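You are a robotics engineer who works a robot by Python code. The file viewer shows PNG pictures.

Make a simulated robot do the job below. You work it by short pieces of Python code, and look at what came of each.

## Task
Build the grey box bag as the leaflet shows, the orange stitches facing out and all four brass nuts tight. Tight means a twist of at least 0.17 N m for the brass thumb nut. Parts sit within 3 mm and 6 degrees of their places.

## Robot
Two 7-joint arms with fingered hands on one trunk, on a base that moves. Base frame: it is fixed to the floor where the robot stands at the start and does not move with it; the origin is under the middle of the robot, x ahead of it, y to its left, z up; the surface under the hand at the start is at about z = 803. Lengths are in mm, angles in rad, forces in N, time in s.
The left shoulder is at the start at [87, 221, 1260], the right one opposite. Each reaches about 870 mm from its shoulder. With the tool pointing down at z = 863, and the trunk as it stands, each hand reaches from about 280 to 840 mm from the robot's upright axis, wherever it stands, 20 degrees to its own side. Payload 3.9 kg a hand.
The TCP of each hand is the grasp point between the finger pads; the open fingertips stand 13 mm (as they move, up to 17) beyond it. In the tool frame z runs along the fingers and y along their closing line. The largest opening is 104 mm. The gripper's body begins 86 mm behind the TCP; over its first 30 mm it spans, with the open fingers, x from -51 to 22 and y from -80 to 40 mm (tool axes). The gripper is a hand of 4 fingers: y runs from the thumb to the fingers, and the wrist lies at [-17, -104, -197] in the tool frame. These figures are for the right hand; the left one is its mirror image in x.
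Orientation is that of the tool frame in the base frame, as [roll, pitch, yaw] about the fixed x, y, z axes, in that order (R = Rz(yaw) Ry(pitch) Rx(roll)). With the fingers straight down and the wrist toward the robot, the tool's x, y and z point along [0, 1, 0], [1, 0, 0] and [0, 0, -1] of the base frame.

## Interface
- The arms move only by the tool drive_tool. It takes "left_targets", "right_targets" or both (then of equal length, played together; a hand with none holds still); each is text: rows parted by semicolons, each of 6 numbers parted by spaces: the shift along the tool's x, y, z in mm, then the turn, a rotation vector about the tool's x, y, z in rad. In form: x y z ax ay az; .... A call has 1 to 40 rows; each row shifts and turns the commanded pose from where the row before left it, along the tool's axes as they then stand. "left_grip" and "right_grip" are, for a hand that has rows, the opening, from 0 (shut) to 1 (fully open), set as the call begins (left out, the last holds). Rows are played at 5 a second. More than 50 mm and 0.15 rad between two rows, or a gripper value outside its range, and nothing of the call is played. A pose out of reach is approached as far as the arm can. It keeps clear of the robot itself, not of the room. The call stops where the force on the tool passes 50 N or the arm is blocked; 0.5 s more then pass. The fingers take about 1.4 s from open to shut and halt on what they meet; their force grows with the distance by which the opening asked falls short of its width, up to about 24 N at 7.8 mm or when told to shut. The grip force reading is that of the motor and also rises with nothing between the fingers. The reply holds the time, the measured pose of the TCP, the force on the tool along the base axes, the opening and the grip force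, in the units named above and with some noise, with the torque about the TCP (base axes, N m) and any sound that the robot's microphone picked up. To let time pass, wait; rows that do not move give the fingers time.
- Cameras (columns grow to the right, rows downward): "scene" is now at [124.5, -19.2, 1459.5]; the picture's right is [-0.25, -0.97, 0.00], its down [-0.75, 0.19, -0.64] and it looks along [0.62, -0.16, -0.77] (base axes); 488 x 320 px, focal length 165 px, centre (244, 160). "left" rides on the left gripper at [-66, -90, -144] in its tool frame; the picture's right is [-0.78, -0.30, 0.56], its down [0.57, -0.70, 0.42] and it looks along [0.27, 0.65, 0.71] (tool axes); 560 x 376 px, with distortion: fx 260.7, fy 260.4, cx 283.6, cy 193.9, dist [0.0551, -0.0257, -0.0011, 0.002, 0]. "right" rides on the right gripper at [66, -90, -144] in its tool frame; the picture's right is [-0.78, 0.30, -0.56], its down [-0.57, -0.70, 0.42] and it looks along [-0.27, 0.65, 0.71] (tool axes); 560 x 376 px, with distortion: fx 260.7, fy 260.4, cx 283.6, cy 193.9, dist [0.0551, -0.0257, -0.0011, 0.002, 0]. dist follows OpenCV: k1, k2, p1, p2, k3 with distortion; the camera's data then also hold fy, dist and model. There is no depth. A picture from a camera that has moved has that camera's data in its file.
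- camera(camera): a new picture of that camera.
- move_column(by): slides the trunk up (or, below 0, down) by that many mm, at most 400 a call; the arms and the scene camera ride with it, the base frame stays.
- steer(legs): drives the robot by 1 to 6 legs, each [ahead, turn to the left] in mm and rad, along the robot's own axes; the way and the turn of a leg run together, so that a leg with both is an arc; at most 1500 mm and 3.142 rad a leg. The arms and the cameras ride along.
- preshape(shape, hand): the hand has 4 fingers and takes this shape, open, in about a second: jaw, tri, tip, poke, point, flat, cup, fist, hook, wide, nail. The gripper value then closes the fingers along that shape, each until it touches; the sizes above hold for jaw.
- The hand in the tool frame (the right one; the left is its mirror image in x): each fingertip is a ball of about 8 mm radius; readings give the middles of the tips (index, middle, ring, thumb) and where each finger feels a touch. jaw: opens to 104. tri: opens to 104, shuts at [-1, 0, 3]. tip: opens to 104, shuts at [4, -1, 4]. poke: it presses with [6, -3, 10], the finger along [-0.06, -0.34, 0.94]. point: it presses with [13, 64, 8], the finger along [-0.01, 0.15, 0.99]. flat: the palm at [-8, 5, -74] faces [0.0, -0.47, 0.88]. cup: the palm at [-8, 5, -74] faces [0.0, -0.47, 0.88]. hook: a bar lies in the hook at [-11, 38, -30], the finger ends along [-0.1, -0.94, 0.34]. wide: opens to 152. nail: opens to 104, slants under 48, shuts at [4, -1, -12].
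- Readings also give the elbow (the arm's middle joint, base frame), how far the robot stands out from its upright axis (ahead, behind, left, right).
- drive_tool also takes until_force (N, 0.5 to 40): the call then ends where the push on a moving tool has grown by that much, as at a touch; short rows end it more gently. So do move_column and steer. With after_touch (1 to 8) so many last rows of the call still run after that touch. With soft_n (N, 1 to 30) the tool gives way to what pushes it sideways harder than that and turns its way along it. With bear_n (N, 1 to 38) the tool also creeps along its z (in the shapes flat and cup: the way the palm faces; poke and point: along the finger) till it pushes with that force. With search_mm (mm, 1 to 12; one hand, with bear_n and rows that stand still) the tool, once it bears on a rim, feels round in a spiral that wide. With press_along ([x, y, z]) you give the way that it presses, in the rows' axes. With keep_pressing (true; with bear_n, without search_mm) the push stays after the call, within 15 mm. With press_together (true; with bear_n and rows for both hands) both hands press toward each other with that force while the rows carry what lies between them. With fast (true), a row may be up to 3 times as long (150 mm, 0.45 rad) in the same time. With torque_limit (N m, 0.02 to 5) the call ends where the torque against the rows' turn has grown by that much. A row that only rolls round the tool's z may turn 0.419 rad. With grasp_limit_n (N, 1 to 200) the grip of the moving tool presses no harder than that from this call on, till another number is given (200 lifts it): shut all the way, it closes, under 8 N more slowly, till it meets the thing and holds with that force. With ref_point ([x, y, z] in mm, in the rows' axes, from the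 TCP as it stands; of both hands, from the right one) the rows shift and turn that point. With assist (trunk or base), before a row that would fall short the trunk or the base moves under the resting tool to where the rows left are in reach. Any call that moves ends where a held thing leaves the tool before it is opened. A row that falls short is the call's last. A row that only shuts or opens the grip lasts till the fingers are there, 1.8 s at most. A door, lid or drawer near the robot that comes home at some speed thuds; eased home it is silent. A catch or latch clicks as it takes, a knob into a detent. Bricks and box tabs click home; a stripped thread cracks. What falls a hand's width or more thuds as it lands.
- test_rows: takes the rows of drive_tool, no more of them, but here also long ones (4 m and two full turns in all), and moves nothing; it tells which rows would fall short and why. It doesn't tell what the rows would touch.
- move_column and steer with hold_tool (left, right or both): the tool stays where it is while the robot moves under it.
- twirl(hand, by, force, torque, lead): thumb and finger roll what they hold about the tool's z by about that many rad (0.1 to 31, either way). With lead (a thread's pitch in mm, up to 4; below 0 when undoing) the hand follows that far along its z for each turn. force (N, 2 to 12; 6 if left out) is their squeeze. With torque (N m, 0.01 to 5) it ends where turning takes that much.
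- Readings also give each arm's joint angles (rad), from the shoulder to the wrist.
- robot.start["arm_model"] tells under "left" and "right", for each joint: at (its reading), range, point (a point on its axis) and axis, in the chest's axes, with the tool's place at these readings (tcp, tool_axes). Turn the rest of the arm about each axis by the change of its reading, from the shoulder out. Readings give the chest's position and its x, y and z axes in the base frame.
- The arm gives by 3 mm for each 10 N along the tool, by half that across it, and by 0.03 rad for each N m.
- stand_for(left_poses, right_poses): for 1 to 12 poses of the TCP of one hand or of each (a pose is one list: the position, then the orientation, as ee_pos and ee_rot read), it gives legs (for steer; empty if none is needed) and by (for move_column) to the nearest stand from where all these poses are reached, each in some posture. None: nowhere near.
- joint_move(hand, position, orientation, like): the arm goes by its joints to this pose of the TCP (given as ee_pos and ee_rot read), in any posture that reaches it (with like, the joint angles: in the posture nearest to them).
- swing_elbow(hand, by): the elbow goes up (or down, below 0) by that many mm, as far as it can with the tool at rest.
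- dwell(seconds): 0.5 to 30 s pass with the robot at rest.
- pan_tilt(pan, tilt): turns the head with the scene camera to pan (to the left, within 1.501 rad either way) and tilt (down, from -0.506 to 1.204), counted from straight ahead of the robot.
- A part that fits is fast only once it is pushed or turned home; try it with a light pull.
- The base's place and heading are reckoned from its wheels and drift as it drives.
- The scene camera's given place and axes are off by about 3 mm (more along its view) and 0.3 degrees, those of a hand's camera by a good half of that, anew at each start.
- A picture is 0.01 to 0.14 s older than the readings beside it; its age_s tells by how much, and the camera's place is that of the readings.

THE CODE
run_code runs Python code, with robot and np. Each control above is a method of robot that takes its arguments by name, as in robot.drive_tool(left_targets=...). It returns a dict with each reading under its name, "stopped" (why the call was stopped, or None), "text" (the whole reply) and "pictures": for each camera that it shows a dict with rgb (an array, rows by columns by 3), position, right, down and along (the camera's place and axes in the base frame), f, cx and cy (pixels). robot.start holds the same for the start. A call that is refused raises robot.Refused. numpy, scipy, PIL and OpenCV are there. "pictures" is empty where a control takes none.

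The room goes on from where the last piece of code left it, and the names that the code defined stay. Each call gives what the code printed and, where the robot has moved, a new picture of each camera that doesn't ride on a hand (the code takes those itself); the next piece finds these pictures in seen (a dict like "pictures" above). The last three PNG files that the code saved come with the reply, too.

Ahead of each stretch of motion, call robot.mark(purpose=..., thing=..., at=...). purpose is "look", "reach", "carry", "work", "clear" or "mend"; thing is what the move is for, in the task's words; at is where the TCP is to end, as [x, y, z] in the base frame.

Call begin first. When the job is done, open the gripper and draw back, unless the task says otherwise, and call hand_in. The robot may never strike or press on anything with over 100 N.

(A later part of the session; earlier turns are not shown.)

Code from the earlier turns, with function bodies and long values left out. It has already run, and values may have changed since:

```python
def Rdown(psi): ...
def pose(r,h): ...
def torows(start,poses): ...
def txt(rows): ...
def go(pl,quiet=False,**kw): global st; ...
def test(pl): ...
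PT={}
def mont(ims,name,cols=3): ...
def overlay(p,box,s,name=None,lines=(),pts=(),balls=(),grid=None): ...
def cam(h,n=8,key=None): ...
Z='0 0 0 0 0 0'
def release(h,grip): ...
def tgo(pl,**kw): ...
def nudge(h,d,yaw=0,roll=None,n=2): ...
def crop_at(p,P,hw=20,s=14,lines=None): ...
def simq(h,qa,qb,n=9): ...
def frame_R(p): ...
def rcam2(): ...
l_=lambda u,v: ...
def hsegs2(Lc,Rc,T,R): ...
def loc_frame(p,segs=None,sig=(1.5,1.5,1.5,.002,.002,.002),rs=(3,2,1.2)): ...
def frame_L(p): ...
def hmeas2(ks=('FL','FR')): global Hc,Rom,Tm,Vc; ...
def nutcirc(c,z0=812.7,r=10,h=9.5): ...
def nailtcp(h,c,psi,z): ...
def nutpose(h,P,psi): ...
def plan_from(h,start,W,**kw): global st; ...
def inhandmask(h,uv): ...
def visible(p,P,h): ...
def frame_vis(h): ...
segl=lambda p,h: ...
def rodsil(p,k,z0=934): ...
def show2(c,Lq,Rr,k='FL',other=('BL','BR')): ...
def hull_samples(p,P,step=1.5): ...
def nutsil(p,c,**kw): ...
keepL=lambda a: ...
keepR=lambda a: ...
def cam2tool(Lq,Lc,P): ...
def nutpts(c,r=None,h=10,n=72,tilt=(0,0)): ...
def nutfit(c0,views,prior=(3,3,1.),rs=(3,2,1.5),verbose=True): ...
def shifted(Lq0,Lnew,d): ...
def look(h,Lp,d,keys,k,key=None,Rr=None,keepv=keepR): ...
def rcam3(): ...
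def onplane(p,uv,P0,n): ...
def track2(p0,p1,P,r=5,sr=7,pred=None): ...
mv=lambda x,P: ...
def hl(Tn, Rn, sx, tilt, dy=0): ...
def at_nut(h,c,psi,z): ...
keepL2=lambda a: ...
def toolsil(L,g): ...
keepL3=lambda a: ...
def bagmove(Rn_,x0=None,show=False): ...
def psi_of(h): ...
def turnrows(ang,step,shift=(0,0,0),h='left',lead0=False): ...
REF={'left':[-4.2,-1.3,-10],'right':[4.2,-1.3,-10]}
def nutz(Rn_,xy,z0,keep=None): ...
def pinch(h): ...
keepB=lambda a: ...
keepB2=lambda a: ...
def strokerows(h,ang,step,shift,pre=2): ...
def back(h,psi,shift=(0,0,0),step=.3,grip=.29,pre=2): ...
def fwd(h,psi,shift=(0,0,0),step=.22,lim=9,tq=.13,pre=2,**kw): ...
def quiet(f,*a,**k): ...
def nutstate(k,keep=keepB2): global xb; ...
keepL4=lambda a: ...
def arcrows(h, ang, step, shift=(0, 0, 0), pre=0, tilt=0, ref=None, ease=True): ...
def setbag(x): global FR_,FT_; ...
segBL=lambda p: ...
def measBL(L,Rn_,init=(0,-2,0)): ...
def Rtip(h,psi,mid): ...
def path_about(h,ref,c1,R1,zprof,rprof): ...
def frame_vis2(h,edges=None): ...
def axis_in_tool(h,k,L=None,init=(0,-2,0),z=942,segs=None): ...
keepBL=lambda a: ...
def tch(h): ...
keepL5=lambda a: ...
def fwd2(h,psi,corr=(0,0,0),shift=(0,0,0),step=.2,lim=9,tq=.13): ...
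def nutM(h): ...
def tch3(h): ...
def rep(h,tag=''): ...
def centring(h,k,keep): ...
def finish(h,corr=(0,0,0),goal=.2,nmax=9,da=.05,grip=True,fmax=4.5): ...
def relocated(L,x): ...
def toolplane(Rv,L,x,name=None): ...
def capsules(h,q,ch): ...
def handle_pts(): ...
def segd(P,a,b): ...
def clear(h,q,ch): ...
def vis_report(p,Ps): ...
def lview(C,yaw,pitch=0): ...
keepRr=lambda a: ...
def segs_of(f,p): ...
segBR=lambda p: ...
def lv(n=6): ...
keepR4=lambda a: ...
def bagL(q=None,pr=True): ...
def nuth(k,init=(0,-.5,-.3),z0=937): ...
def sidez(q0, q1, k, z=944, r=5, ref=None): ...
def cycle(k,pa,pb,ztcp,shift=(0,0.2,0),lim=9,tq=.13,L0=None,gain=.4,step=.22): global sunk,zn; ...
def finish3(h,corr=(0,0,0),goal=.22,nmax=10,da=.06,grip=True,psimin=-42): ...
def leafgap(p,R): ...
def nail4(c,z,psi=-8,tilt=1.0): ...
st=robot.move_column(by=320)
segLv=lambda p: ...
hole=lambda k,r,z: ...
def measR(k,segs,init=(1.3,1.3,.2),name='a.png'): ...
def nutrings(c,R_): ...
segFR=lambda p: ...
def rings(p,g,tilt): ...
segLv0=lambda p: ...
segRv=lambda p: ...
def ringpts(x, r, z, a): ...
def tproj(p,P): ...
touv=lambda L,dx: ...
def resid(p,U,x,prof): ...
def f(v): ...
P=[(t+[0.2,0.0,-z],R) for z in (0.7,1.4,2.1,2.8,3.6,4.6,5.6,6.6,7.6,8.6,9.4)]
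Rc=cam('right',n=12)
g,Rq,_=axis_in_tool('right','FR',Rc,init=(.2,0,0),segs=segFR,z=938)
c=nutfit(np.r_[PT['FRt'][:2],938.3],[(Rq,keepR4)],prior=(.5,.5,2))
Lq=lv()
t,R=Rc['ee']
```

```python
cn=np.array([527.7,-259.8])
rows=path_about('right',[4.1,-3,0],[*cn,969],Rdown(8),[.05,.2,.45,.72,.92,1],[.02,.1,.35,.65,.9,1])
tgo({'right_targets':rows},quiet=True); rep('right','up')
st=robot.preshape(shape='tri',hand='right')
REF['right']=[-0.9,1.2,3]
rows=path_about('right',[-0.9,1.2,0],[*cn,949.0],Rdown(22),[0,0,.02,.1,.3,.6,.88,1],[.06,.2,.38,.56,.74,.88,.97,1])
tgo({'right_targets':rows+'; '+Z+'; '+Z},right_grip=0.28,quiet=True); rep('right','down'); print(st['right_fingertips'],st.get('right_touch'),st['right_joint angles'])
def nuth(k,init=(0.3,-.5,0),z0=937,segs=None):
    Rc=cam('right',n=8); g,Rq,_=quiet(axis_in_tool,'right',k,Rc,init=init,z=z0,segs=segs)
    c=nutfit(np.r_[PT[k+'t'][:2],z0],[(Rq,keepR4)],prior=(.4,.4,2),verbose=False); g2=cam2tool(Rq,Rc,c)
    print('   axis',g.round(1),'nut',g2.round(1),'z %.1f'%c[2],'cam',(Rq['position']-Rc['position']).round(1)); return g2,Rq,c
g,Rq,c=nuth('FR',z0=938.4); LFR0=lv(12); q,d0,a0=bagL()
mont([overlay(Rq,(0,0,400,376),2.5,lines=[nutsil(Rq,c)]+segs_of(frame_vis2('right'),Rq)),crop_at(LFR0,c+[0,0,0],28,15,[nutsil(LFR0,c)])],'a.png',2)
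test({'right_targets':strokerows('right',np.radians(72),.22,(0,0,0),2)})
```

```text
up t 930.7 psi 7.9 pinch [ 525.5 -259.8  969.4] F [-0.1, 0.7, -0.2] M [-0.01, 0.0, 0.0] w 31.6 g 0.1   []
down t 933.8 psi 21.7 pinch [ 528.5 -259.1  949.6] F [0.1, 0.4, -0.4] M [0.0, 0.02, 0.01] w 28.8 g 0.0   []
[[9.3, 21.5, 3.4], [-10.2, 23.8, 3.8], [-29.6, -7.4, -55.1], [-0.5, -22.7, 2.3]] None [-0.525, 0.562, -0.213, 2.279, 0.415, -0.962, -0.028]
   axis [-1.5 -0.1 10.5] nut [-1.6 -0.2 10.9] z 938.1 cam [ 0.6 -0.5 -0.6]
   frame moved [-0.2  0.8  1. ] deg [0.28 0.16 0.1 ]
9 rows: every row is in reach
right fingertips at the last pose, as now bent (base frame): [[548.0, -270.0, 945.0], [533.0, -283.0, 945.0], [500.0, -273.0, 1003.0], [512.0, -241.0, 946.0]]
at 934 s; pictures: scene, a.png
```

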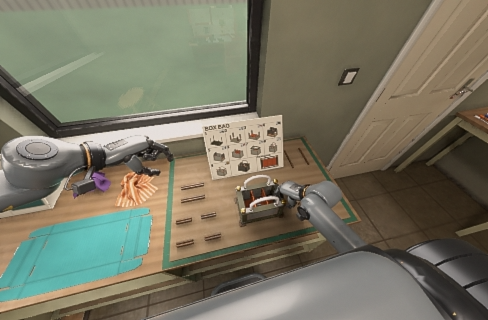

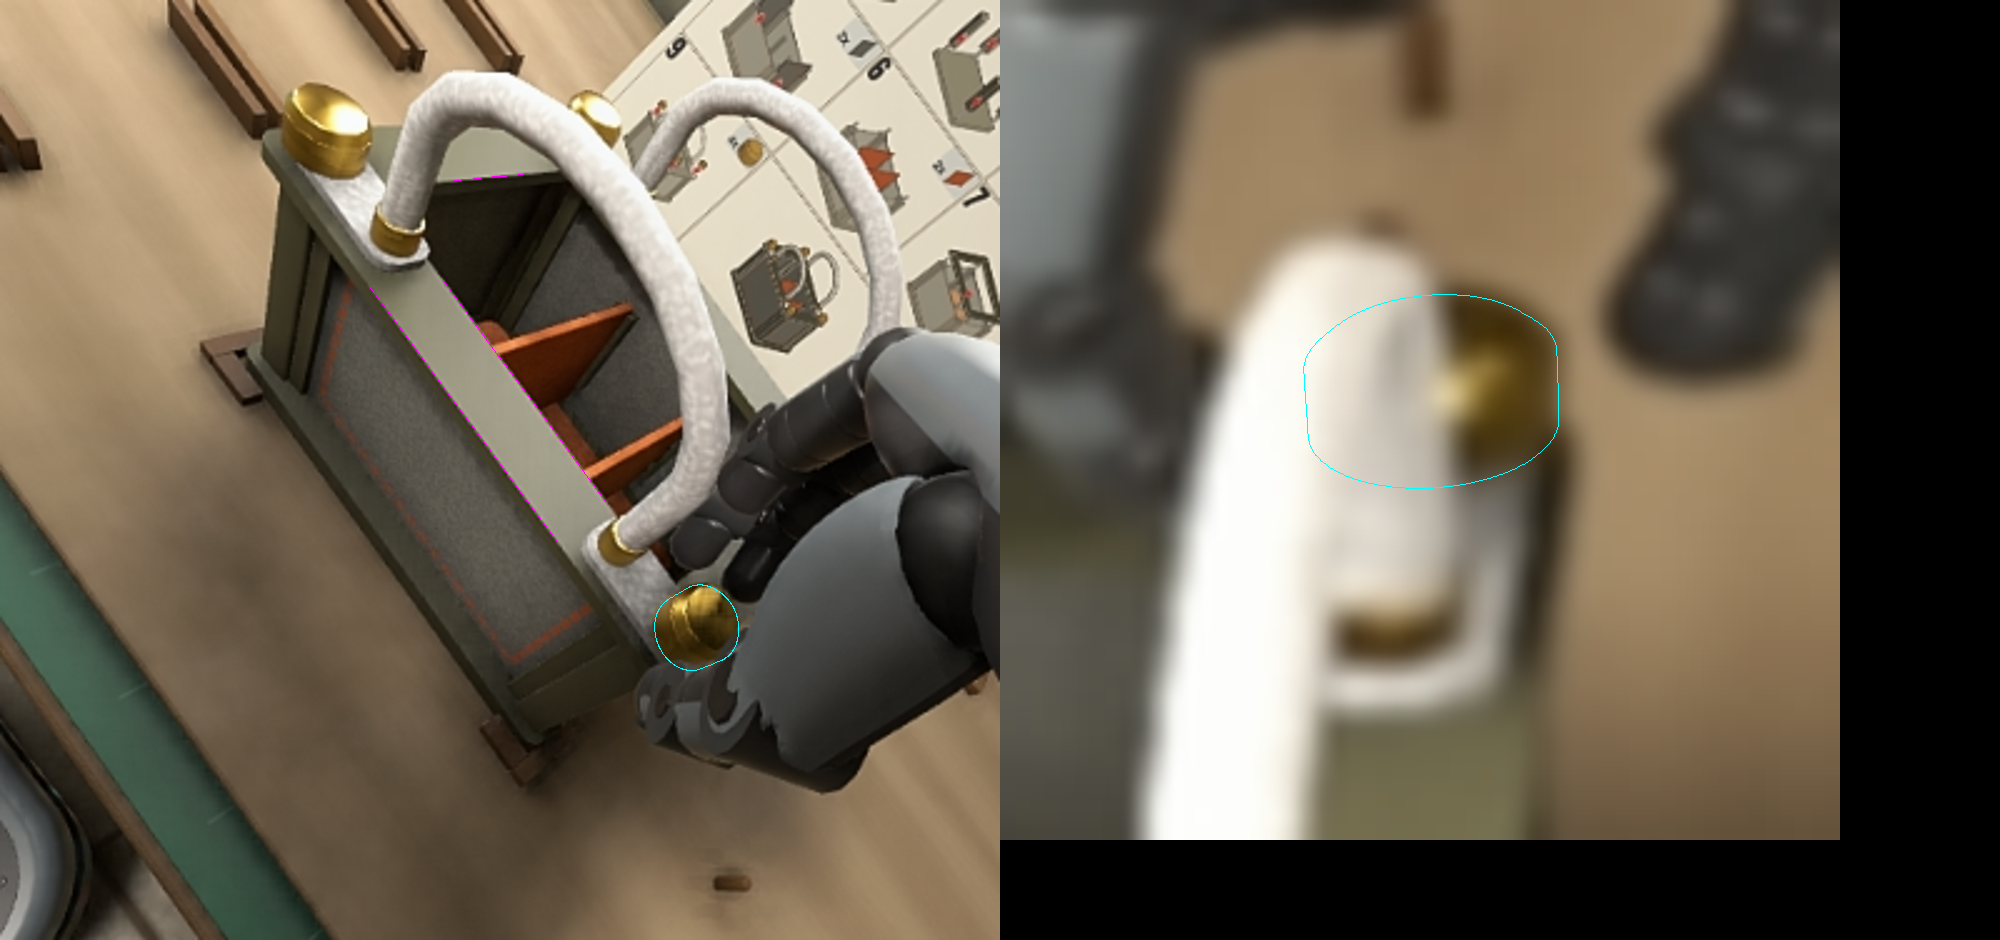

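```python
robot.mark(purpose='work',thing='last brass nut',at=(pose(st,'right')[0]-[0,0,4]).tolist())
go({'right_targets':'-0.5 -1.0 0.3 0 0 0; '+Z},quiet=True,grasp_limit_n=9,right_grip=0); rep('right','grip'); print(tch3('right'))
assert all(x is not None for x in tch3('right'))
go({'right_targets':strokerows('right',np.radians(psi_of('right')+48),.16,(0,0,0),pre=0)},ref_point=REF['right'],bear_n=2,torque_limit=.12,quiet=True); rep('right','start'); print(tch3('right'))
q,d,a=bagL()
log=[]; zn=938.0
def cycle(k,pa,pb,ztcp,shift=(0,0,0),lim=9,tq=.13,gain=.4,step=.22):
    global zn
    dz=np.clip((ztcp-pinch('right')[2])*.6,-1.2,1.2)
    back('right',pa,(-shift[0],-shift[1],dz),pre=2,grip=.28); rep('right','back')
    qb=lv(10); g,Rq,c=nuth(k,z0=zn); zn=c[2]
    cr=np.clip((g-np.array([REF['right'][0],REF['right'][1],0]))*gain,-1.,1.); cr[2]=0
    fwd2('right',pb,cr,shift,step=step,lim=lim,tq=tq); rep('right','fwd '); print('   ',np.round(cr,1),tch3('right'))
    q,d,a=bagL(); log.append((Rq,c,qb))
    return bool(st['stopped']) or st['right_moment'][2]>.09 or np.abs(st['right_contact_force']).max()>4 or np.abs((a-a0)[:2]).max()>.7
if not st['stopped']:
    for i in range(4):
        if cycle('FR',22,-50,948.0): break
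    mont([crop_at(l[2],np.r_[PT['FRt'][:2],940],20,10,[]) for l in log]+[crop_at(Rq,c+[0,0,5],33,6,[nutsil(Rq,c)]) for Rq,c,q in log],'a.png',len(log))
```

```text
grip t 934.7 psi 21.7 pinch [ 528.9 -258.8  950.8] F [1.7, 0.7, 0.7] M [0.01, -0.01, 0.05] w 12.8 g 6.7   []
[[2.9, 8.6, 4.0], [-7.0, 7.5, 5.0], [-0.7, -13.0, 1.4]]
start t 937.1 psi -47.8 pinch [ 528.4 -260.3  949.5] F [0.4, -0.1, 1.7] M [0.01, -0.01, 0.01] w 13.0 g 8.5   []
[[3.4, 10.2, 4.5], [-7.5, 8.9, 4.0], [-0.3, -8.3, 1.8]]
   frame moved [-0.   0.5  0.8] deg [0.24 0.07 0.06]
back t 939.3 psi 21.9 pinch [ 526.1 -258.4  946.2] F [-0.9, 0.6, 0.2] M [-0.02, -0.01, -0.06] w 28.8 g 0.0   []
   axis [-1.8  0.9  7.1] nut [-1.8  0.8  7.1] z 938.0 cam [ 2.  -1.3 -1. ]
fwd  t 941.8 psi -49.9 pinch [ 526.4 -260.5  945.5] F [-0.4, -1.2, -0.7] M [-0.07, -0.04, 0.03] w 14.0 g 6.5   []
    [-0.3 -0.1  0. ] [[3.9, 9.9, 4.4], [-7.7, 11.6, 8.7], [-2.1, -9.4, 2.0]]
   frame moved [-0.3  1.   0.9] deg [ 0.22  0.34 -0.04]
back t 943.9 psi 21.9 pinch [ 526.4 -259.9  947.7] F [-1.3, -0.3, 0.1] M [0.02, -0.02, -0.02] w 28.9 g 0.0   []
   axis [-1.2  1.4  9.1] nut [-1.2  1.3  9.4] z 937.7 cam [ 1.4 -0.7 -0.6]
fwd  t 946.3 psi -50.2 pinch [ 527.9 -260.6  946.9] F [-1.9, -0.8, 1.0] M [-0.05, -0.01, 0.0] w 12.9 g 8.9   []
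    [-0.1  0.   0. ] [[6.9, 9.6, 3.8], [-7.7, 7.8, 5.6], [0.4, -10.1, 2.9]]
   frame moved [0.4 1.1 1.3] deg [0.23 0.15 0.25]
back t 948.3 psi 22.1 pinch [ 526.6 -260.   948.9] F [-0.2, -0.4, 0.5] M [-0.03, -0.02, -0.03] w 29.2 g 0.1   []
   axis [-1.7  2.3 10.4] nut [-1.9  2.  10.3] z 937.7 cam [ 0.4 -0.4 -0.7]
fwd  t 950.7 psi -50.2 pinch [ 527.6 -260.8  947.5] F [-0.7, 0.1, 0.5] M [-0.01, 0.0, 0.01] w 15.7 g 6.4   []
    [-0.4  0.3  0. ] [[4.1, 11.2, 2.9], [-7.1, 10.3, 3.2], [-1.0, -9.5, 1.5]]
   frame moved [0.1 0.7 1. ] deg [0.22 0.28 0.2 ]
back t 952.8 psi 22.3 pinch [ 527.4 -259.2  947.3] F [-0.3, -0.2, 0.1] M [0.0, -0.01, 0.01] w 29.3 g 0.0   []
   axis [-1.1  0.6  9.3] nut [-1.2  0.4  9.7] z 937.3 cam [ 1.4 -1.  -0.2]
fwd  t 955.2 psi -50.5 pinch [ 527.8 -260.2  948.8] F [1.2, 0.0, 1.2] M [-0.04, 0.0, 0.04] w 14.5 g 9.1   []
    [-0.1 -0.3  0. ] [[4.5, 8.9, 3.0], [-6.8, 9.6, 4.0], [-0.9, -9.9, 0.9]]
   frame moved [-0.1  1.4  1.1] deg [0.26 0.15 0.07]
at 955 s; pictures: scene, a.png
```

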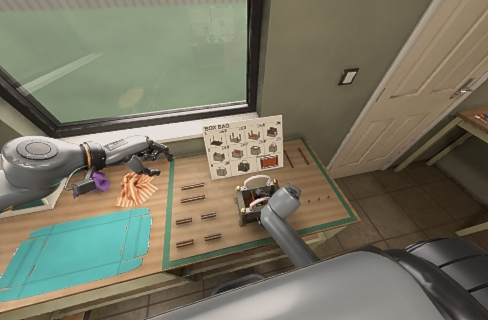

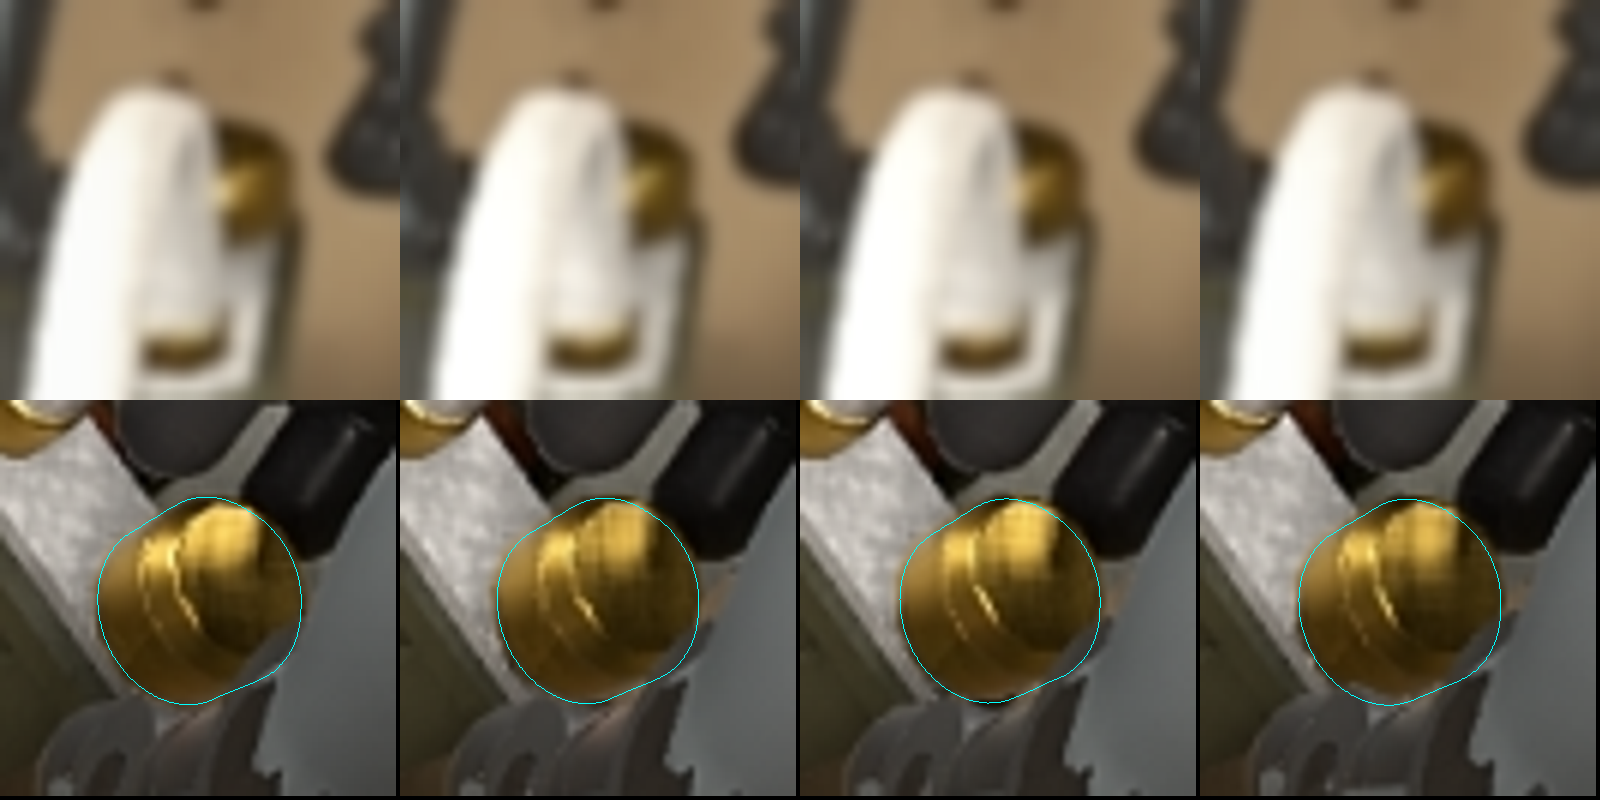

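```python
log=[]
for i in range(9):
    if cycle('FR',22,-50,947.4 if i<5 else 947.0): break
mont([crop_at(Rq,c+[0,0,5],33,6,[nutsil(Rq,c)]) for Rq,c,q in log],'a.png',5)
```

```text
back t 957.2 psi 22.6 pinch [ 529.4 -259.8  947.2] F [0.4, -0.5, -0.4] M [0.0, 0.01, 0.02] w 27.6 g 0.0   []
   axis [-0.4 -0.3  9.1] nut [-0.5 -0.6  9. ] z 937.4 cam [ 0.5 -0.8 -0.7]
fwd  t 959.5 psi -50.1 pinch [ 526.8 -260.7  946.6] F [-0.1, -2.2, 0.0] M [0.02, 0.01, 0.02] w 10.4 g 9.1   []
    [ 0.2 -0.7  0. ] [[5.6, 9.1, 4.5], [-7.8, 7.7, 4.3], [0.7, -10.4, 2.5]]
   frame moved [-0.1  1.   1.1] deg [0.25 0.16 0.06]
back t 961.6 psi 21.8 pinch [ 527.1 -260.3  947. ] F [0.1, -1.2, 0.1] M [0.02, -0.01, -0.01] w 28.2 g 0.1   []
   axis [-1.1  0.3  9.4] nut [-0.9  0.3  9.8] z 937.0 cam [ 1.8  0.1 -0.1]
fwd  t 964.0 psi -49.8 pinch [ 527.3 -260.7  947.1] F [-0.2, 0.4, -0.5] M [0.02, -0.04, -0.01] w 11.5 g 9.8   []
    [ 0.  -0.4  0. ] [[5.4, 9.7, 5.2], [-7.3, 8.6, 2.8], [-1.3, -8.4, 1.9]]
   frame moved [-0.5  1.1  1. ] deg [0.26 0.06 0.1 ]
back t 966.1 psi 21.8 pinch [ 527.  -261.6  947.1] F [-0.6, -0.8, 0.4] M [0.01, -0.01, 0.02] w 29.2 g 0.0   []
   axis [-0.4  1.5 10.1] nut [-0.5  1.3 10.4] z 936.7 cam [1.  0.3 0. ]
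fwd  t 968.6 psi -50.0 pinch [ 524.7 -261.6  946.1] F [-1.8, -1.2, 0.7] M [0.02, 0.02, 0.01] w 15.9 g 8.8   []
    [0.2 0.  0. ] [[4.6, 10.2, 3.1], [-6.1, 10.2, 3.7], [-0.6, -9.0, 3.1]]
   frame moved [0.1 1.  1. ] deg [0.26 0.15 0.17]
back t 970.6 psi 22.1 pinch [ 526.7 -259.8  949. ] F [0.0, -0.2, -0.1] M [0.02, 0.0, -0.02] w 30.0 g 0.1   []
   axis [-0.9  2.5 11.3] nut [-0.7  2.6 11.2] z 936.8 cam [ 0.4 -1.3 -0.9]
fwd  t 973.1 psi -50.1 pinch [ 527.5 -259.4  948.8] F [-0.2, 1.6, 0.2] M [0.01, 0.01, 0.02] w 16.3 g 9.3   []
    [0.1 0.6 0. ] [[6.4, 10.0, 3.3], [-7.4, 8.8, 2.5], [0.0, -9.1, 2.3]]
   frame moved [-0.1  0.7  0.9] deg [0.18 0.2  0.03]
back t 975.1 psi 22.0 pinch [ 527.7 -260.1  947.5] F [0.1, 0.4, 0.1] M [-0.02, -0.01, 0.02] w 29.7 g 0.1   []
   axis [-0.4  1.  10.5] nut [ 0.   1.2 11.2] z 936.2 cam [ 0.8 -0.9 -0.1]
fwd  t 977.5 psi -50.1 pinch [ 527.2 -260.2  947.2] F [1.1, 0.3, 0.1] M [-0.05, -0.03, 0.05] w 15.5 g 6.5   []
    [ 0.4 -0.   0. ] [[4.1, 10.8, 4.6], [-7.2, 10.1, 4.5], [-0.2, -9.3, -0.3]]
   frame moved [-0.3  1.3  0.9] deg [ 0.23  0.27 -0.03]
back t 979.6 psi 22.1 pinch [ 527.1 -259.4  948.6] F [-0.3, -0.8, -0.6] M [0.0, 0.0, 0.0] w 29.9 g 0.1   []
   axis [-1.7  1.1 11.1] nut [-2.2  0.6 10.7] z 936.6 cam [ 1.  -0.5 -1.2]
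fwd  t 982.0 psi -50.2 pinch [ 527.7 -259.9  947. ] F [1.3, 0.8, -0.2] M [-0.05, -0.03, 0.01] w 14.6 g 8.5   []
    [-0.5 -0.2  0. ] [[4.7, 9.7, 3.0], [-7.9, 8.9, 3.8], [-0.7, -9.8, 0.7]]
   frame moved [-0.5  1.1  1.3] deg [ 0.23  0.27 -0.08]
back t 984.0 psi 22.2 pinch [ 525.6 -259.7  947.2] F [-0.3, -0.3, -0.6] M [-0.01, 0.0, 0.01] w 28.3 g 0.1   []
   axis [-0.6  2.9  9.7] nut [-0.4  2.9 10.3] z 936.0 cam [ 1.3 -1.9 -0.9]
fwd  t 986.3 psi -50.5 pinch [ 527.1 -259.2  946.4] F [2.7, -2.8, 0.6] M [-0.03, -0.04, 0.01] w 9.4 g 9.2   []
    [0.2 0.7 0. ] [[4.4, 10.2, 5.0], [-7.7, 8.7, 4.5], [-0.1, -10.1, 1.9]]
   frame moved [-0.6  1.6  1.3] deg [0.22 0.07 0.02]
back t 988.3 psi 22.8 pinch [ 526.1 -260.6  947.6] F [-0.1, -0.4, 0.0] M [0.0, 0.02, -0.02] w 28.9 g 0.1   []
   axis [-0.4  1.4 11.2] nut [-0.2  1.4 11.1] z 936.1 cam [ 2.1 -0.6 -0.4]
fwd  t 990.7 psi -50.4 pinch [ 527.4 -260.2  947.9] F [2.4, 0.4, 0.0] M [0.04, -0.04, 0.04] w 13.8 g 5.8   []
    [0.3 0.1 0. ] [[3.8, 10.1, 4.0], [-6.9, 9.5, 2.0], [-0.9, -11.5, 1.3]]
   frame moved [-0.4  2.3  1.5] deg [ 0.25  0.53 -0.11]
back t 992.8 psi 22.2 pinch [ 527.5 -259.1  947.4] F [-0.3, -0.3, 0.4] M [-0.02, 0.01, -0.02] w 27.9 g 0.0   []
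   axis [-0.9  0.2 10.5] nut [-1.  -0.  10.7] z 935.8 cam [ 1.7 -1.2 -0.8]
fwd  t 995.2 psi -50.4 pinch [ 525.8 -259.7  947.2] F [-0.8, 0.4, 0.5] M [0.0, -0.01, 0.03] w 13.9 g 6.1   []
    [-0.  -0.5  0. ] [[5.2, 9.8, 4.4], [-8.2, 9.6, 2.4], [-0.8, -10.6, 0.2]]
   frame moved [-0.2  1.4  0.9] deg [ 0.34  0.2  -0.09]
at 995 s; pictures: scene, a.png
```

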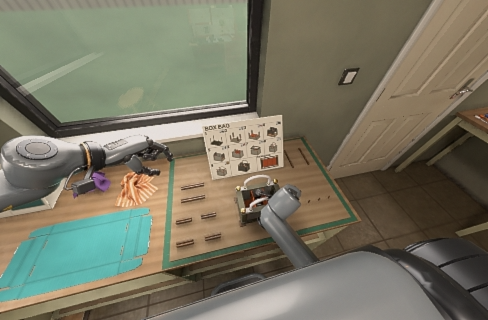

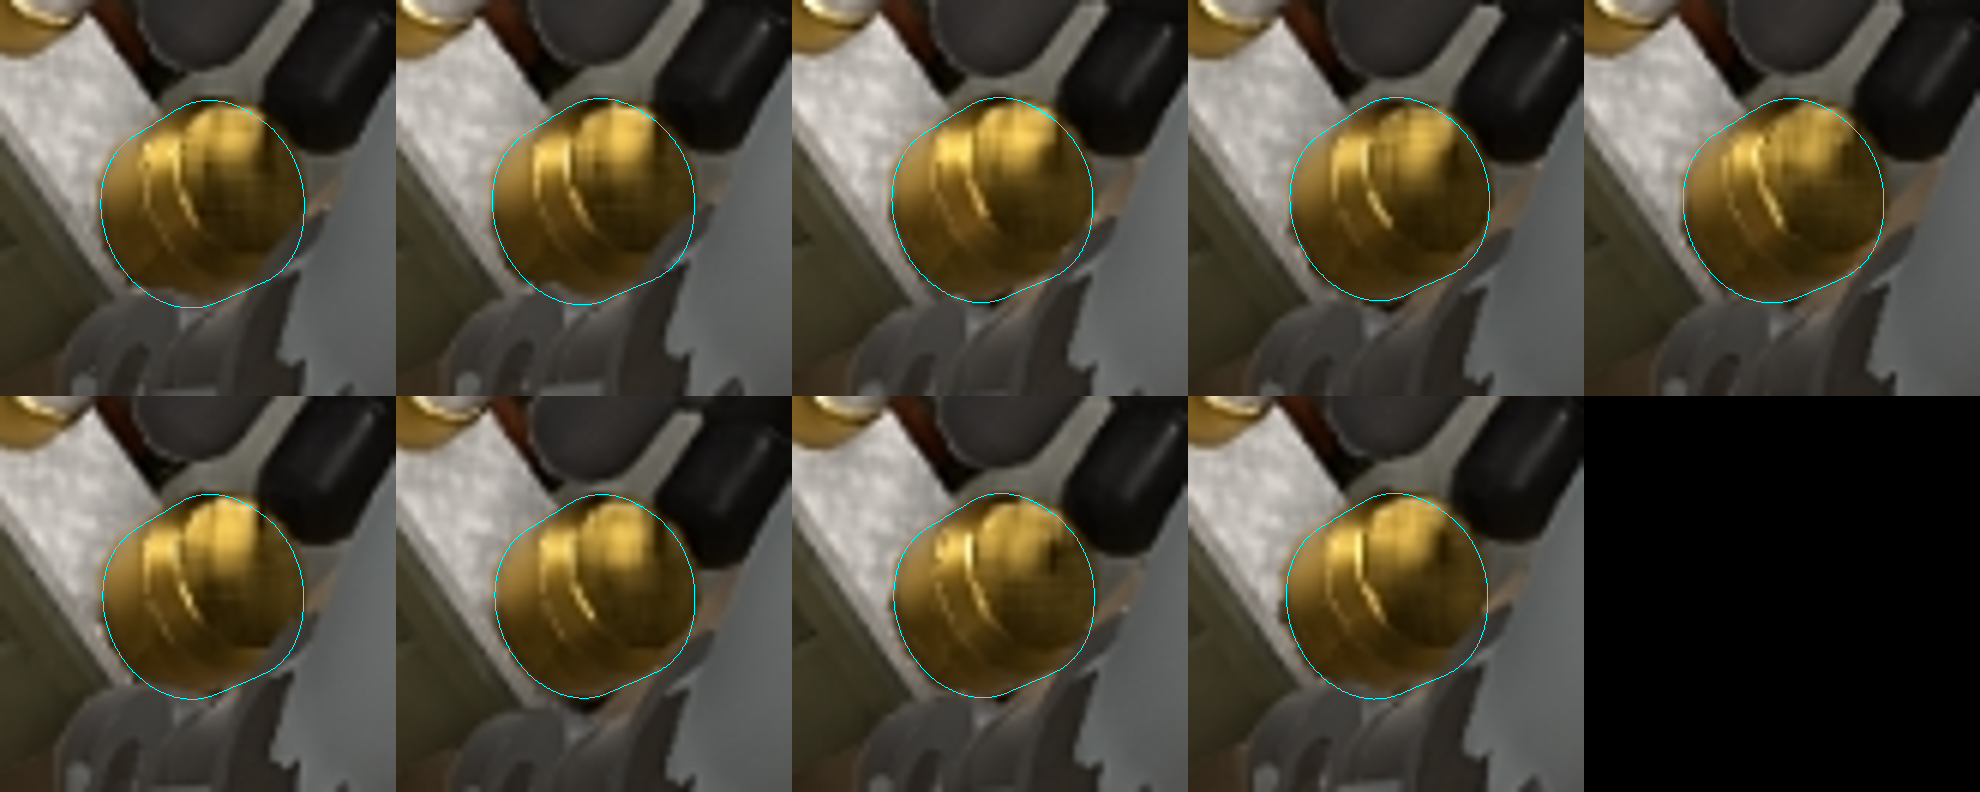

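```python
log=[]
for i in range(7):
    if cycle('FR',19,-47,946.4): break
mont([crop_at(Rq,c+[0,0,5],33,6,[nutsil(Rq,c)]) for Rq,c,q in log],'a.png',4)
```

```text
back t 997.3 psi 18.9 pinch [ 527.5 -260.1  946.5] F [0.1, 1.3, 0.8] M [0.04, -0.02, 0.03] w 28.6 g 0.1   []
   axis [-0.5  0.8  9.7] nut [-0.6  0.6 10. ] z 935.5 cam [ 1.2 -0.8 -0.9]
fwd  t 999.7 psi -46.9 pinch [ 526.9 -259.6  946.8] F [-0.5, -0.5, 0.1] M [-0.02, -0.06, 0.01] w 12.7 g 9.6   []
    [ 0.1 -0.2  0. ] [[6.4, 9.1, 4.8], [-8.7, 8.6, 2.7], [0.1, -9.7, 2.6]]
   frame moved [-0.2  1.6  1.4] deg [ 0.33  0.14 -0.01]
back t 1001.5 psi 19.0 pinch [ 525.  -258.6  946.4] F [0.3, -0.3, -0.2] M [-0.03, -0.02, -0.01] w 29.5 g 0.1   []
   axis [-2.5  2.3 10.1] nut [-2.5  2.1 10.2] z 935.4 cam [ 1.6 -1.  -0.7]
fwd  t 1003.9 psi -47.1 pinch [ 527.1 -261.8  945.9] F [0.2, 0.0, 0.4] M [0.02, -0.03, -0.01] w 11.7 g 6.1   []
    [-0.7  0.4  0. ] [[5.9, 10.2, 5.1], [-7.6, 8.3, 6.2], [1.6, -10.2, 2.1]]
   frame moved [-0.3  2.1  1.6] deg [ 0.36  0.41 -0.06]
back t 1005.8 psi 19.1 pinch [ 528.3 -259.4  947.4] F [-0.3, -0.2, 0.0] M [0.0, 0.02, -0.01] w 27.1 g 0.1   []
   axis [-0.5  0.7 11.4] nut [-0.5  0.6 11.6] z 935.2 cam [ 0.5 -1.5 -0.5]
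fwd  t 1008.2 psi -47.1 pinch [ 526.  -259.1  946.4] F [3.5, -0.3, 0.4] M [-0.02, -0.07, 0.04] w 11.6 g 9.6   []
    [ 0.2 -0.2  0. ] [[3.8, 11.1, 4.4], [-7.3, 9.0, 2.3], [-0.1, -8.4, 0.9]]
   frame moved [-0.6  1.3  1.5] deg [ 0.26  0.08 -0.05]
back t 1010.0 psi 18.9 pinch [ 526.8 -259.3  948.1] F [0.3, 0.8, -0.5] M [0.01, 0.01, 0.0] w 30.0 g 0.0   []
   axis [-1.   1.6 11.9] nut [-1.2  1.3 12. ] z 935.0 cam [ 1.1 -1.4 -1. ]
fwd  t 1012.9 psi -47.0 pinch [ 528.7 -260.4  947.2] F [-2.6, -1.6, -1.2] M [-0.02, -0.01, 0.04] w 15.7 g 8.8   []
    [-0.1  0.   0. ] [[4.7, 10.8, 3.2], [-7.1, 9.2, 2.1], [-0.4, -9.3, 1.3]]
   frame moved [1.4 1.3 1.4] deg [0.25 0.42 0.55]
back t 1015.5 psi 18.7 pinch [ 526.7 -259.7  945.7] F [0.2, -0.8, -0.3] M [-0.02, -0.01, 0.0] w 30.0 g 0.0   []
   axis [-1.6  2.8 10. ] nut [-2.   2.4  9.4] z 935.6 cam [-0.1 -0.8 -0.5]
fwd  t 1018.0 psi -46.7 pinch [ 527.6 -259.3  945.9] F [0.4, 2.1, -0.5] M [-0.06, -0.01, -0.01] w 14.4 g 9.3   []
    [-0.4  0.5  0. ] [[4.7, 10.0, 3.0], [-6.7, 11.1, 6.2], [-0.7, -8.5, 0.5]]
   frame moved [0.1 0.9 1.6] deg [0.28 0.15 0.64]
back t 1019.9 psi 19.0 pinch [ 527.6 -259.4  946.8] F [-0.5, -0.2, -0.6] M [-0.01, -0.02, 0.01] w 29.3 g 0.1   []
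   axis [-1.3  1.5 10.7] nut [-1.4  1.3 10.7] z 935.6 cam [ 0.4 -1.  -0.4]
fwd  t 1022.4 psi -47.1 pinch [ 528.  -260.6  946.5] F [-0.1, -0.5, 0.9] M [-0.04, 0.01, -0.01] w 13.5 g 6.6   []
    [-0.2  0.   0. ] [[5.9, 7.8, 4.3], [-8.5, 9.2, 5.9], [-1.8, -10.8, 2.5]]
   frame moved [-0.4  0.8  1.2] deg [0.26 0.22 0.05]
back t 1024.3 psi 18.9 pinch [ 527.6 -260.2  944.9] F [0.3, -0.4, -0.6] M [0.0, -0.01, 0.03] w 28.6 g 0.1   []
   axis [-1.1  0.6  9.5] nut [-0.9  0.7 10.4] z 934.6 cam [ 1.  -0.1  0.2]
fwd  t 1026.7 psi -47.2 pinch [ 528.9 -260.4  945.1] F [0.1, 0.0, 0.4] M [-0.01, 0.01, 0.02] w 14.7 g 7.2   []
    [ 0.  -0.2  0. ] [[4.1, 9.4, 3.8], [-8.4, 8.9, 3.0], [-0.3, -10.5, 0.9]]
   frame moved [-0.5  0.6  1.5] deg [0.29 0.31 0.14]
at 1027 s; pictures: scene, a.png
```

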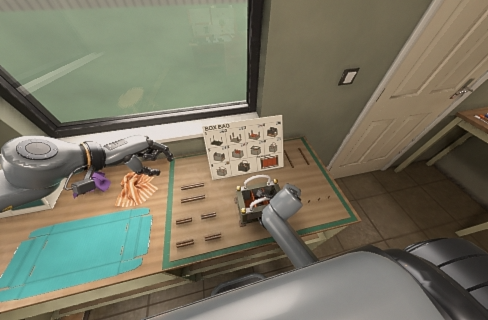

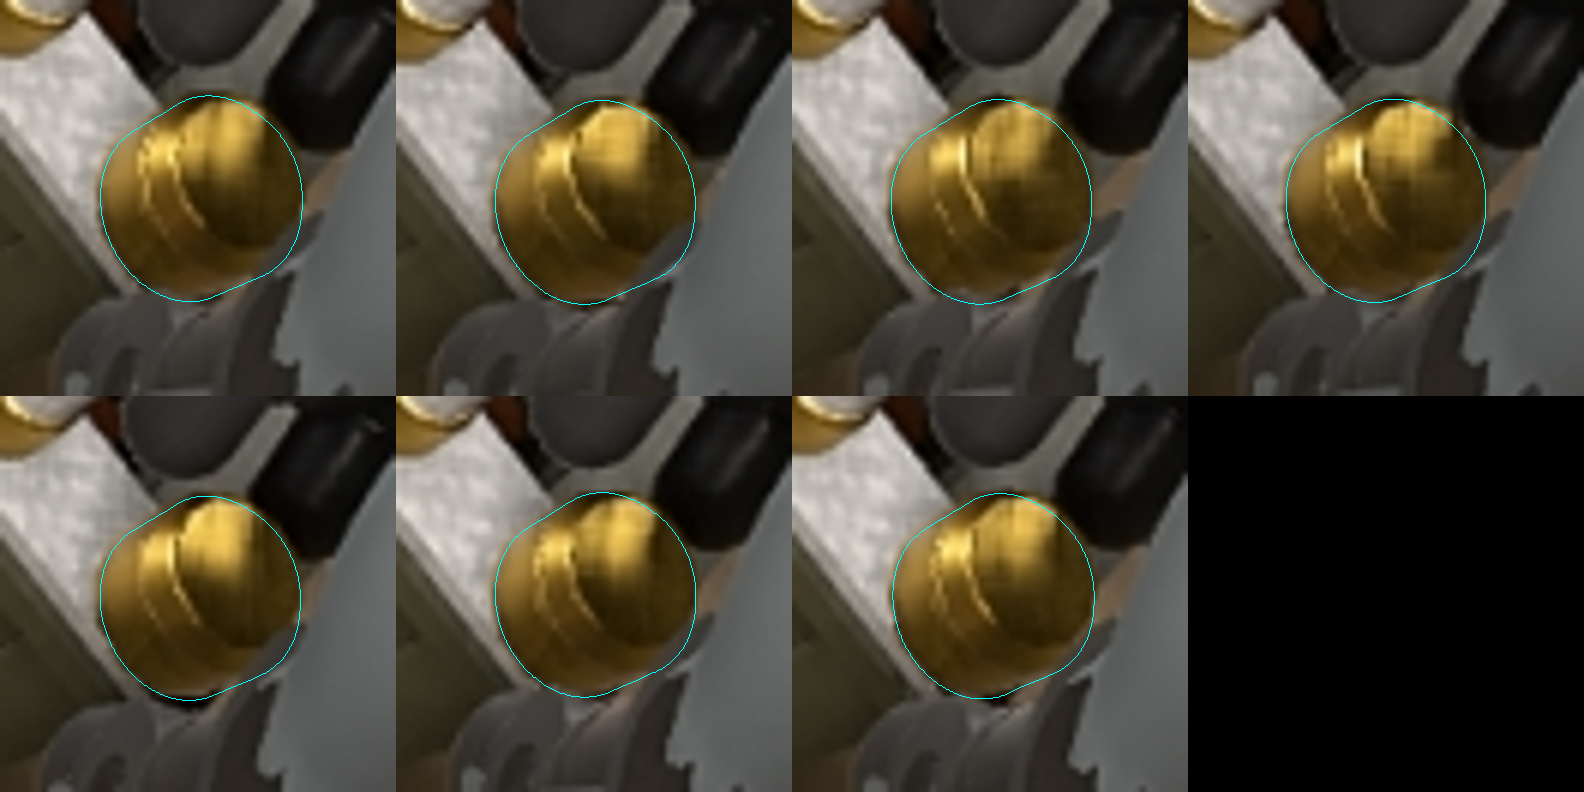

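```python
log=[]
for i in range(8):
    if cycle('FR',14,-43,945.2,lim=12,tq=.085,step=.19) or nutM('right')>.075: break
mont([crop_at(Rq,c+[0,0,5],33,6,[nutsil(Rq,c)]) for Rq,c,q in log],'a.png',4)
```

```text
back t 1028.5 psi 14.3 pinch [ 526.6 -260.3  946.6] F [0.3, -0.1, -0.4] M [-0.01, 0.02, 0.03] w 28.8 g 0.0   []
   axis [-0.5  2.1 11. ] nut [-0.5  2.  11.1] z 934.5 cam [ 0.9 -1.  -0.9]
fwd  t 1031.3 psi -42.9 pinch [ 528.5 -260.2  945.8] F [0.5, 0.0, -2.1] M [-0.02, -0.08, 0.04] w 12.9 g 8.1   []
    [0.2 0.3 0. ] [[4.5, 9.4, 3.8], [-6.3, 10.9, 6.7], [0.2, -9.7, 1.7]]
   frame moved [-0.3  1.2  1.7] deg [0.34 0.11 0.34]
back t 1033.8 psi 13.6 pinch [ 528.5 -261.3  946. ] F [0.5, 0.7, 0.7] M [0.02, -0.03, -0.03] w 28.7 g 0.0   []
   axis [-0.7  0.4 10.2] nut [-0.8  0.2  9.6] z 935.0 cam [ 0.8  0.6 -1.2]
fwd  t 1037.0 psi -43.0 pinch [ 528.3 -261.4  946.5] F [-1.3, -0.1, -0.7] M [0.0, -0.07, 0.03] w 11.9 g 12.5   []
    [ 0.  -0.4  0. ] [[4.7, 8.2, 3.9], [-8.0, 11.7, 4.1], [0.0, -9.5, 1.1]]
   frame moved [-0.8  0.9  1.4] deg [0.26 0.21 0.42]
back t 1039.5 psi 13.8 pinch [ 527.9 -260.7  945.6] F [0.1, -0.5, -0.2] M [-0.03, -0.02, 0.01] w 29.0 g 0.1   []
   axis [-0.9  0.4  9.5] nut [-1.2  0.1  9.7] z 934.8 cam [ 1.3  0.2 -1. ]
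fwd  t 1042.0 psi -43.0 pinch [ 527.8 -260.6  943.6] F [2.2, 0.0, 0.6] M [-0.02, 0.0, 0.0] w 11.3 g 11.5   []
    [-0.1 -0.5  0. ] [[5.7, 8.3, 3.5], [-7.7, 9.7, 5.1], [-1.0, -9.8, 2.3]]
   frame moved [-1.4  1.   1.8] deg [0.37 0.23 0.5 ]
back t 1043.8 psi 14.4 pinch [ 527.7 -260.5  946.7] F [-0.4, -0.2, 0.4] M [-0.01, -0.02, -0.01] w 27.4 g 0.2   []
   axis [-0.8  0.6 10.9] nut [-1.1  0.3 11. ] z 934.7 cam [ 1.4 -0.1 -0.8]
fwd  t 1046.2 psi -43.3 pinch [ 527.5 -261.6  945.3] F [1.4, -0.8, 0.6] M [0.02, -0.01, 0.02] w 13.7 g 8.3   []
    [-0.1 -0.3  0. ] [[4.7, 8.3, 3.4], [-8.2, 9.8, 4.0], [-1.5, -10.3, 1.1]]
   frame moved [-1.1  1.1  1.7] deg [0.27 0.17 0.49]
back t 1048.0 psi 14.1 pinch [ 526.5 -261.6  945.7] F [0.6, -0.6, 0.4] M [0.03, -0.02, 0.04] w 29.8 g 0.0   []
   axis [-0.3  1.3 10.3] nut [-0.2  1.3 10.5] z 934.4 cam [ 2.   0.4 -0.6]
fwd  t 1050.4 psi -43.5 pinch [ 527.6 -259.2  944.8] F [5.7, -0.7, -0.3] M [-0.07, -0.06, 0.07] w 12.0 g 12.2   []
    [0.3 0.  0. ] [[5.1, 8.1, 4.2], [-8.6, 10.3, 3.3], [-1.2, -9.7, 0.7]]
   frame moved [-1.8  0.8  1.7] deg [0.32 0.13 0.54]
at 1050 s; pictures: scene, a.png
```

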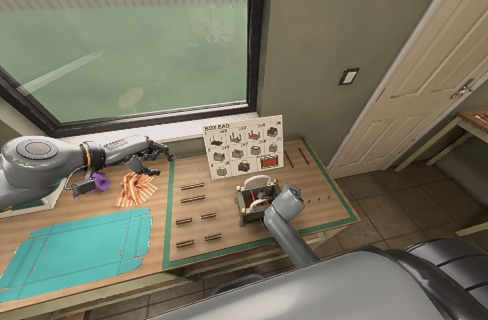

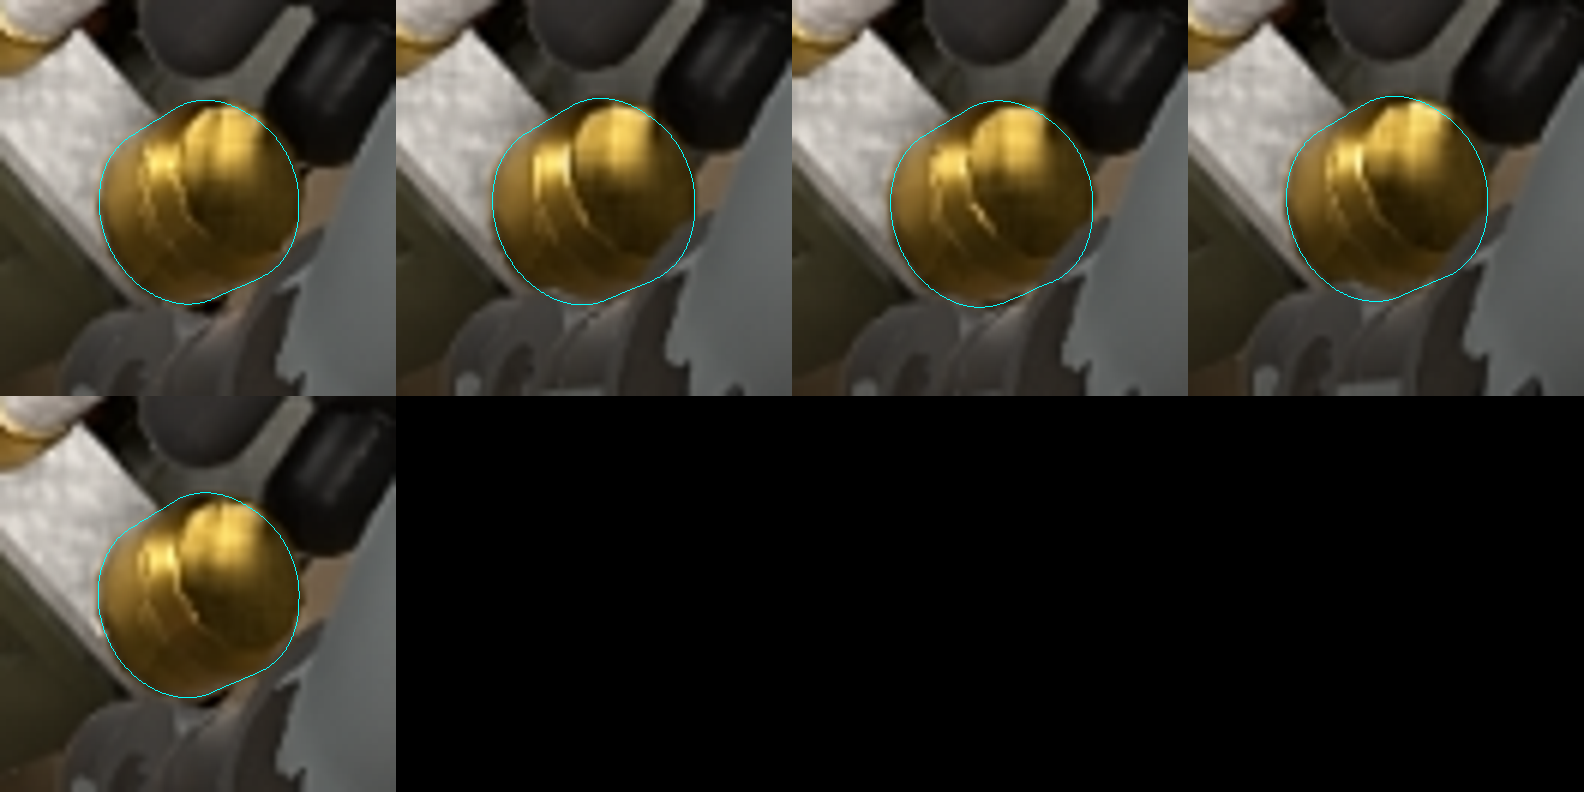

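```python
log=[]
back('right',12,(0.3,0,0.2),pre=2,grip=.28); rep('right','back'); bagL()
g,Rq,c=nuth('FR',z0=934.3)
cr=np.clip((g-np.array([REF['right'][0],REF['right'][1],10.4]))*.5,-1.,1.); print(cr)
fwd2('right',-40,cr,(0.7,0,0),step=.17,lim=12,tq=.085); rep('right','fwd '); print(tch3('right'),nutM('right')); q,d,a=bagL()
Rc=cam('right',n=6)
mont([overlay(Rq,(0,0,400,376),2.2,lines=[nutsil(Rq,c)]),overlay(q,(390,140,560,320),4.6)],'a.png',2)
```

```text
back t 1052.6 psi 12.6 pinch [ 527.9 -259.5  946.2] F [-0.1, 0.6, 0.4] M [0.01, -0.01, -0.01] w 29.1 g 0.1   []
   frame moved [-0.9  0.2  0.5] deg [ 0.28 -0.16  0.66]
   axis [-0.4  0.2 10.8] nut [-0.1  0.3 10.7] z 934.4 cam [ 1.7 -1.3 -0.9]
[ 0.41 -0.47  0.15]
fwd  t 1055.2 psi -38.2 pinch [ 527.2 -259.9  944.1] F [2.4, 2.1, 0.2] M [-0.06, -0.06, 0.11] w 14.7 g 11.8 stopped in row 10 (right hand): the torque grew by the amount asked; the commanded pose is {'stopped in row 10 (right hand)': 'the torque grew by the amount asked; the commanded pose is now the measured one'} 
[[3.6, 9.8, 2.6], [-6.6, 11.2, 7.0], [-1.0, -9.3, 0.5]] 0.10571923439766305
   frame moved [-1.2  0.7  1.5] deg [0.33 0.15 0.53]
at 1055 s; pictures: scene, a.png
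```

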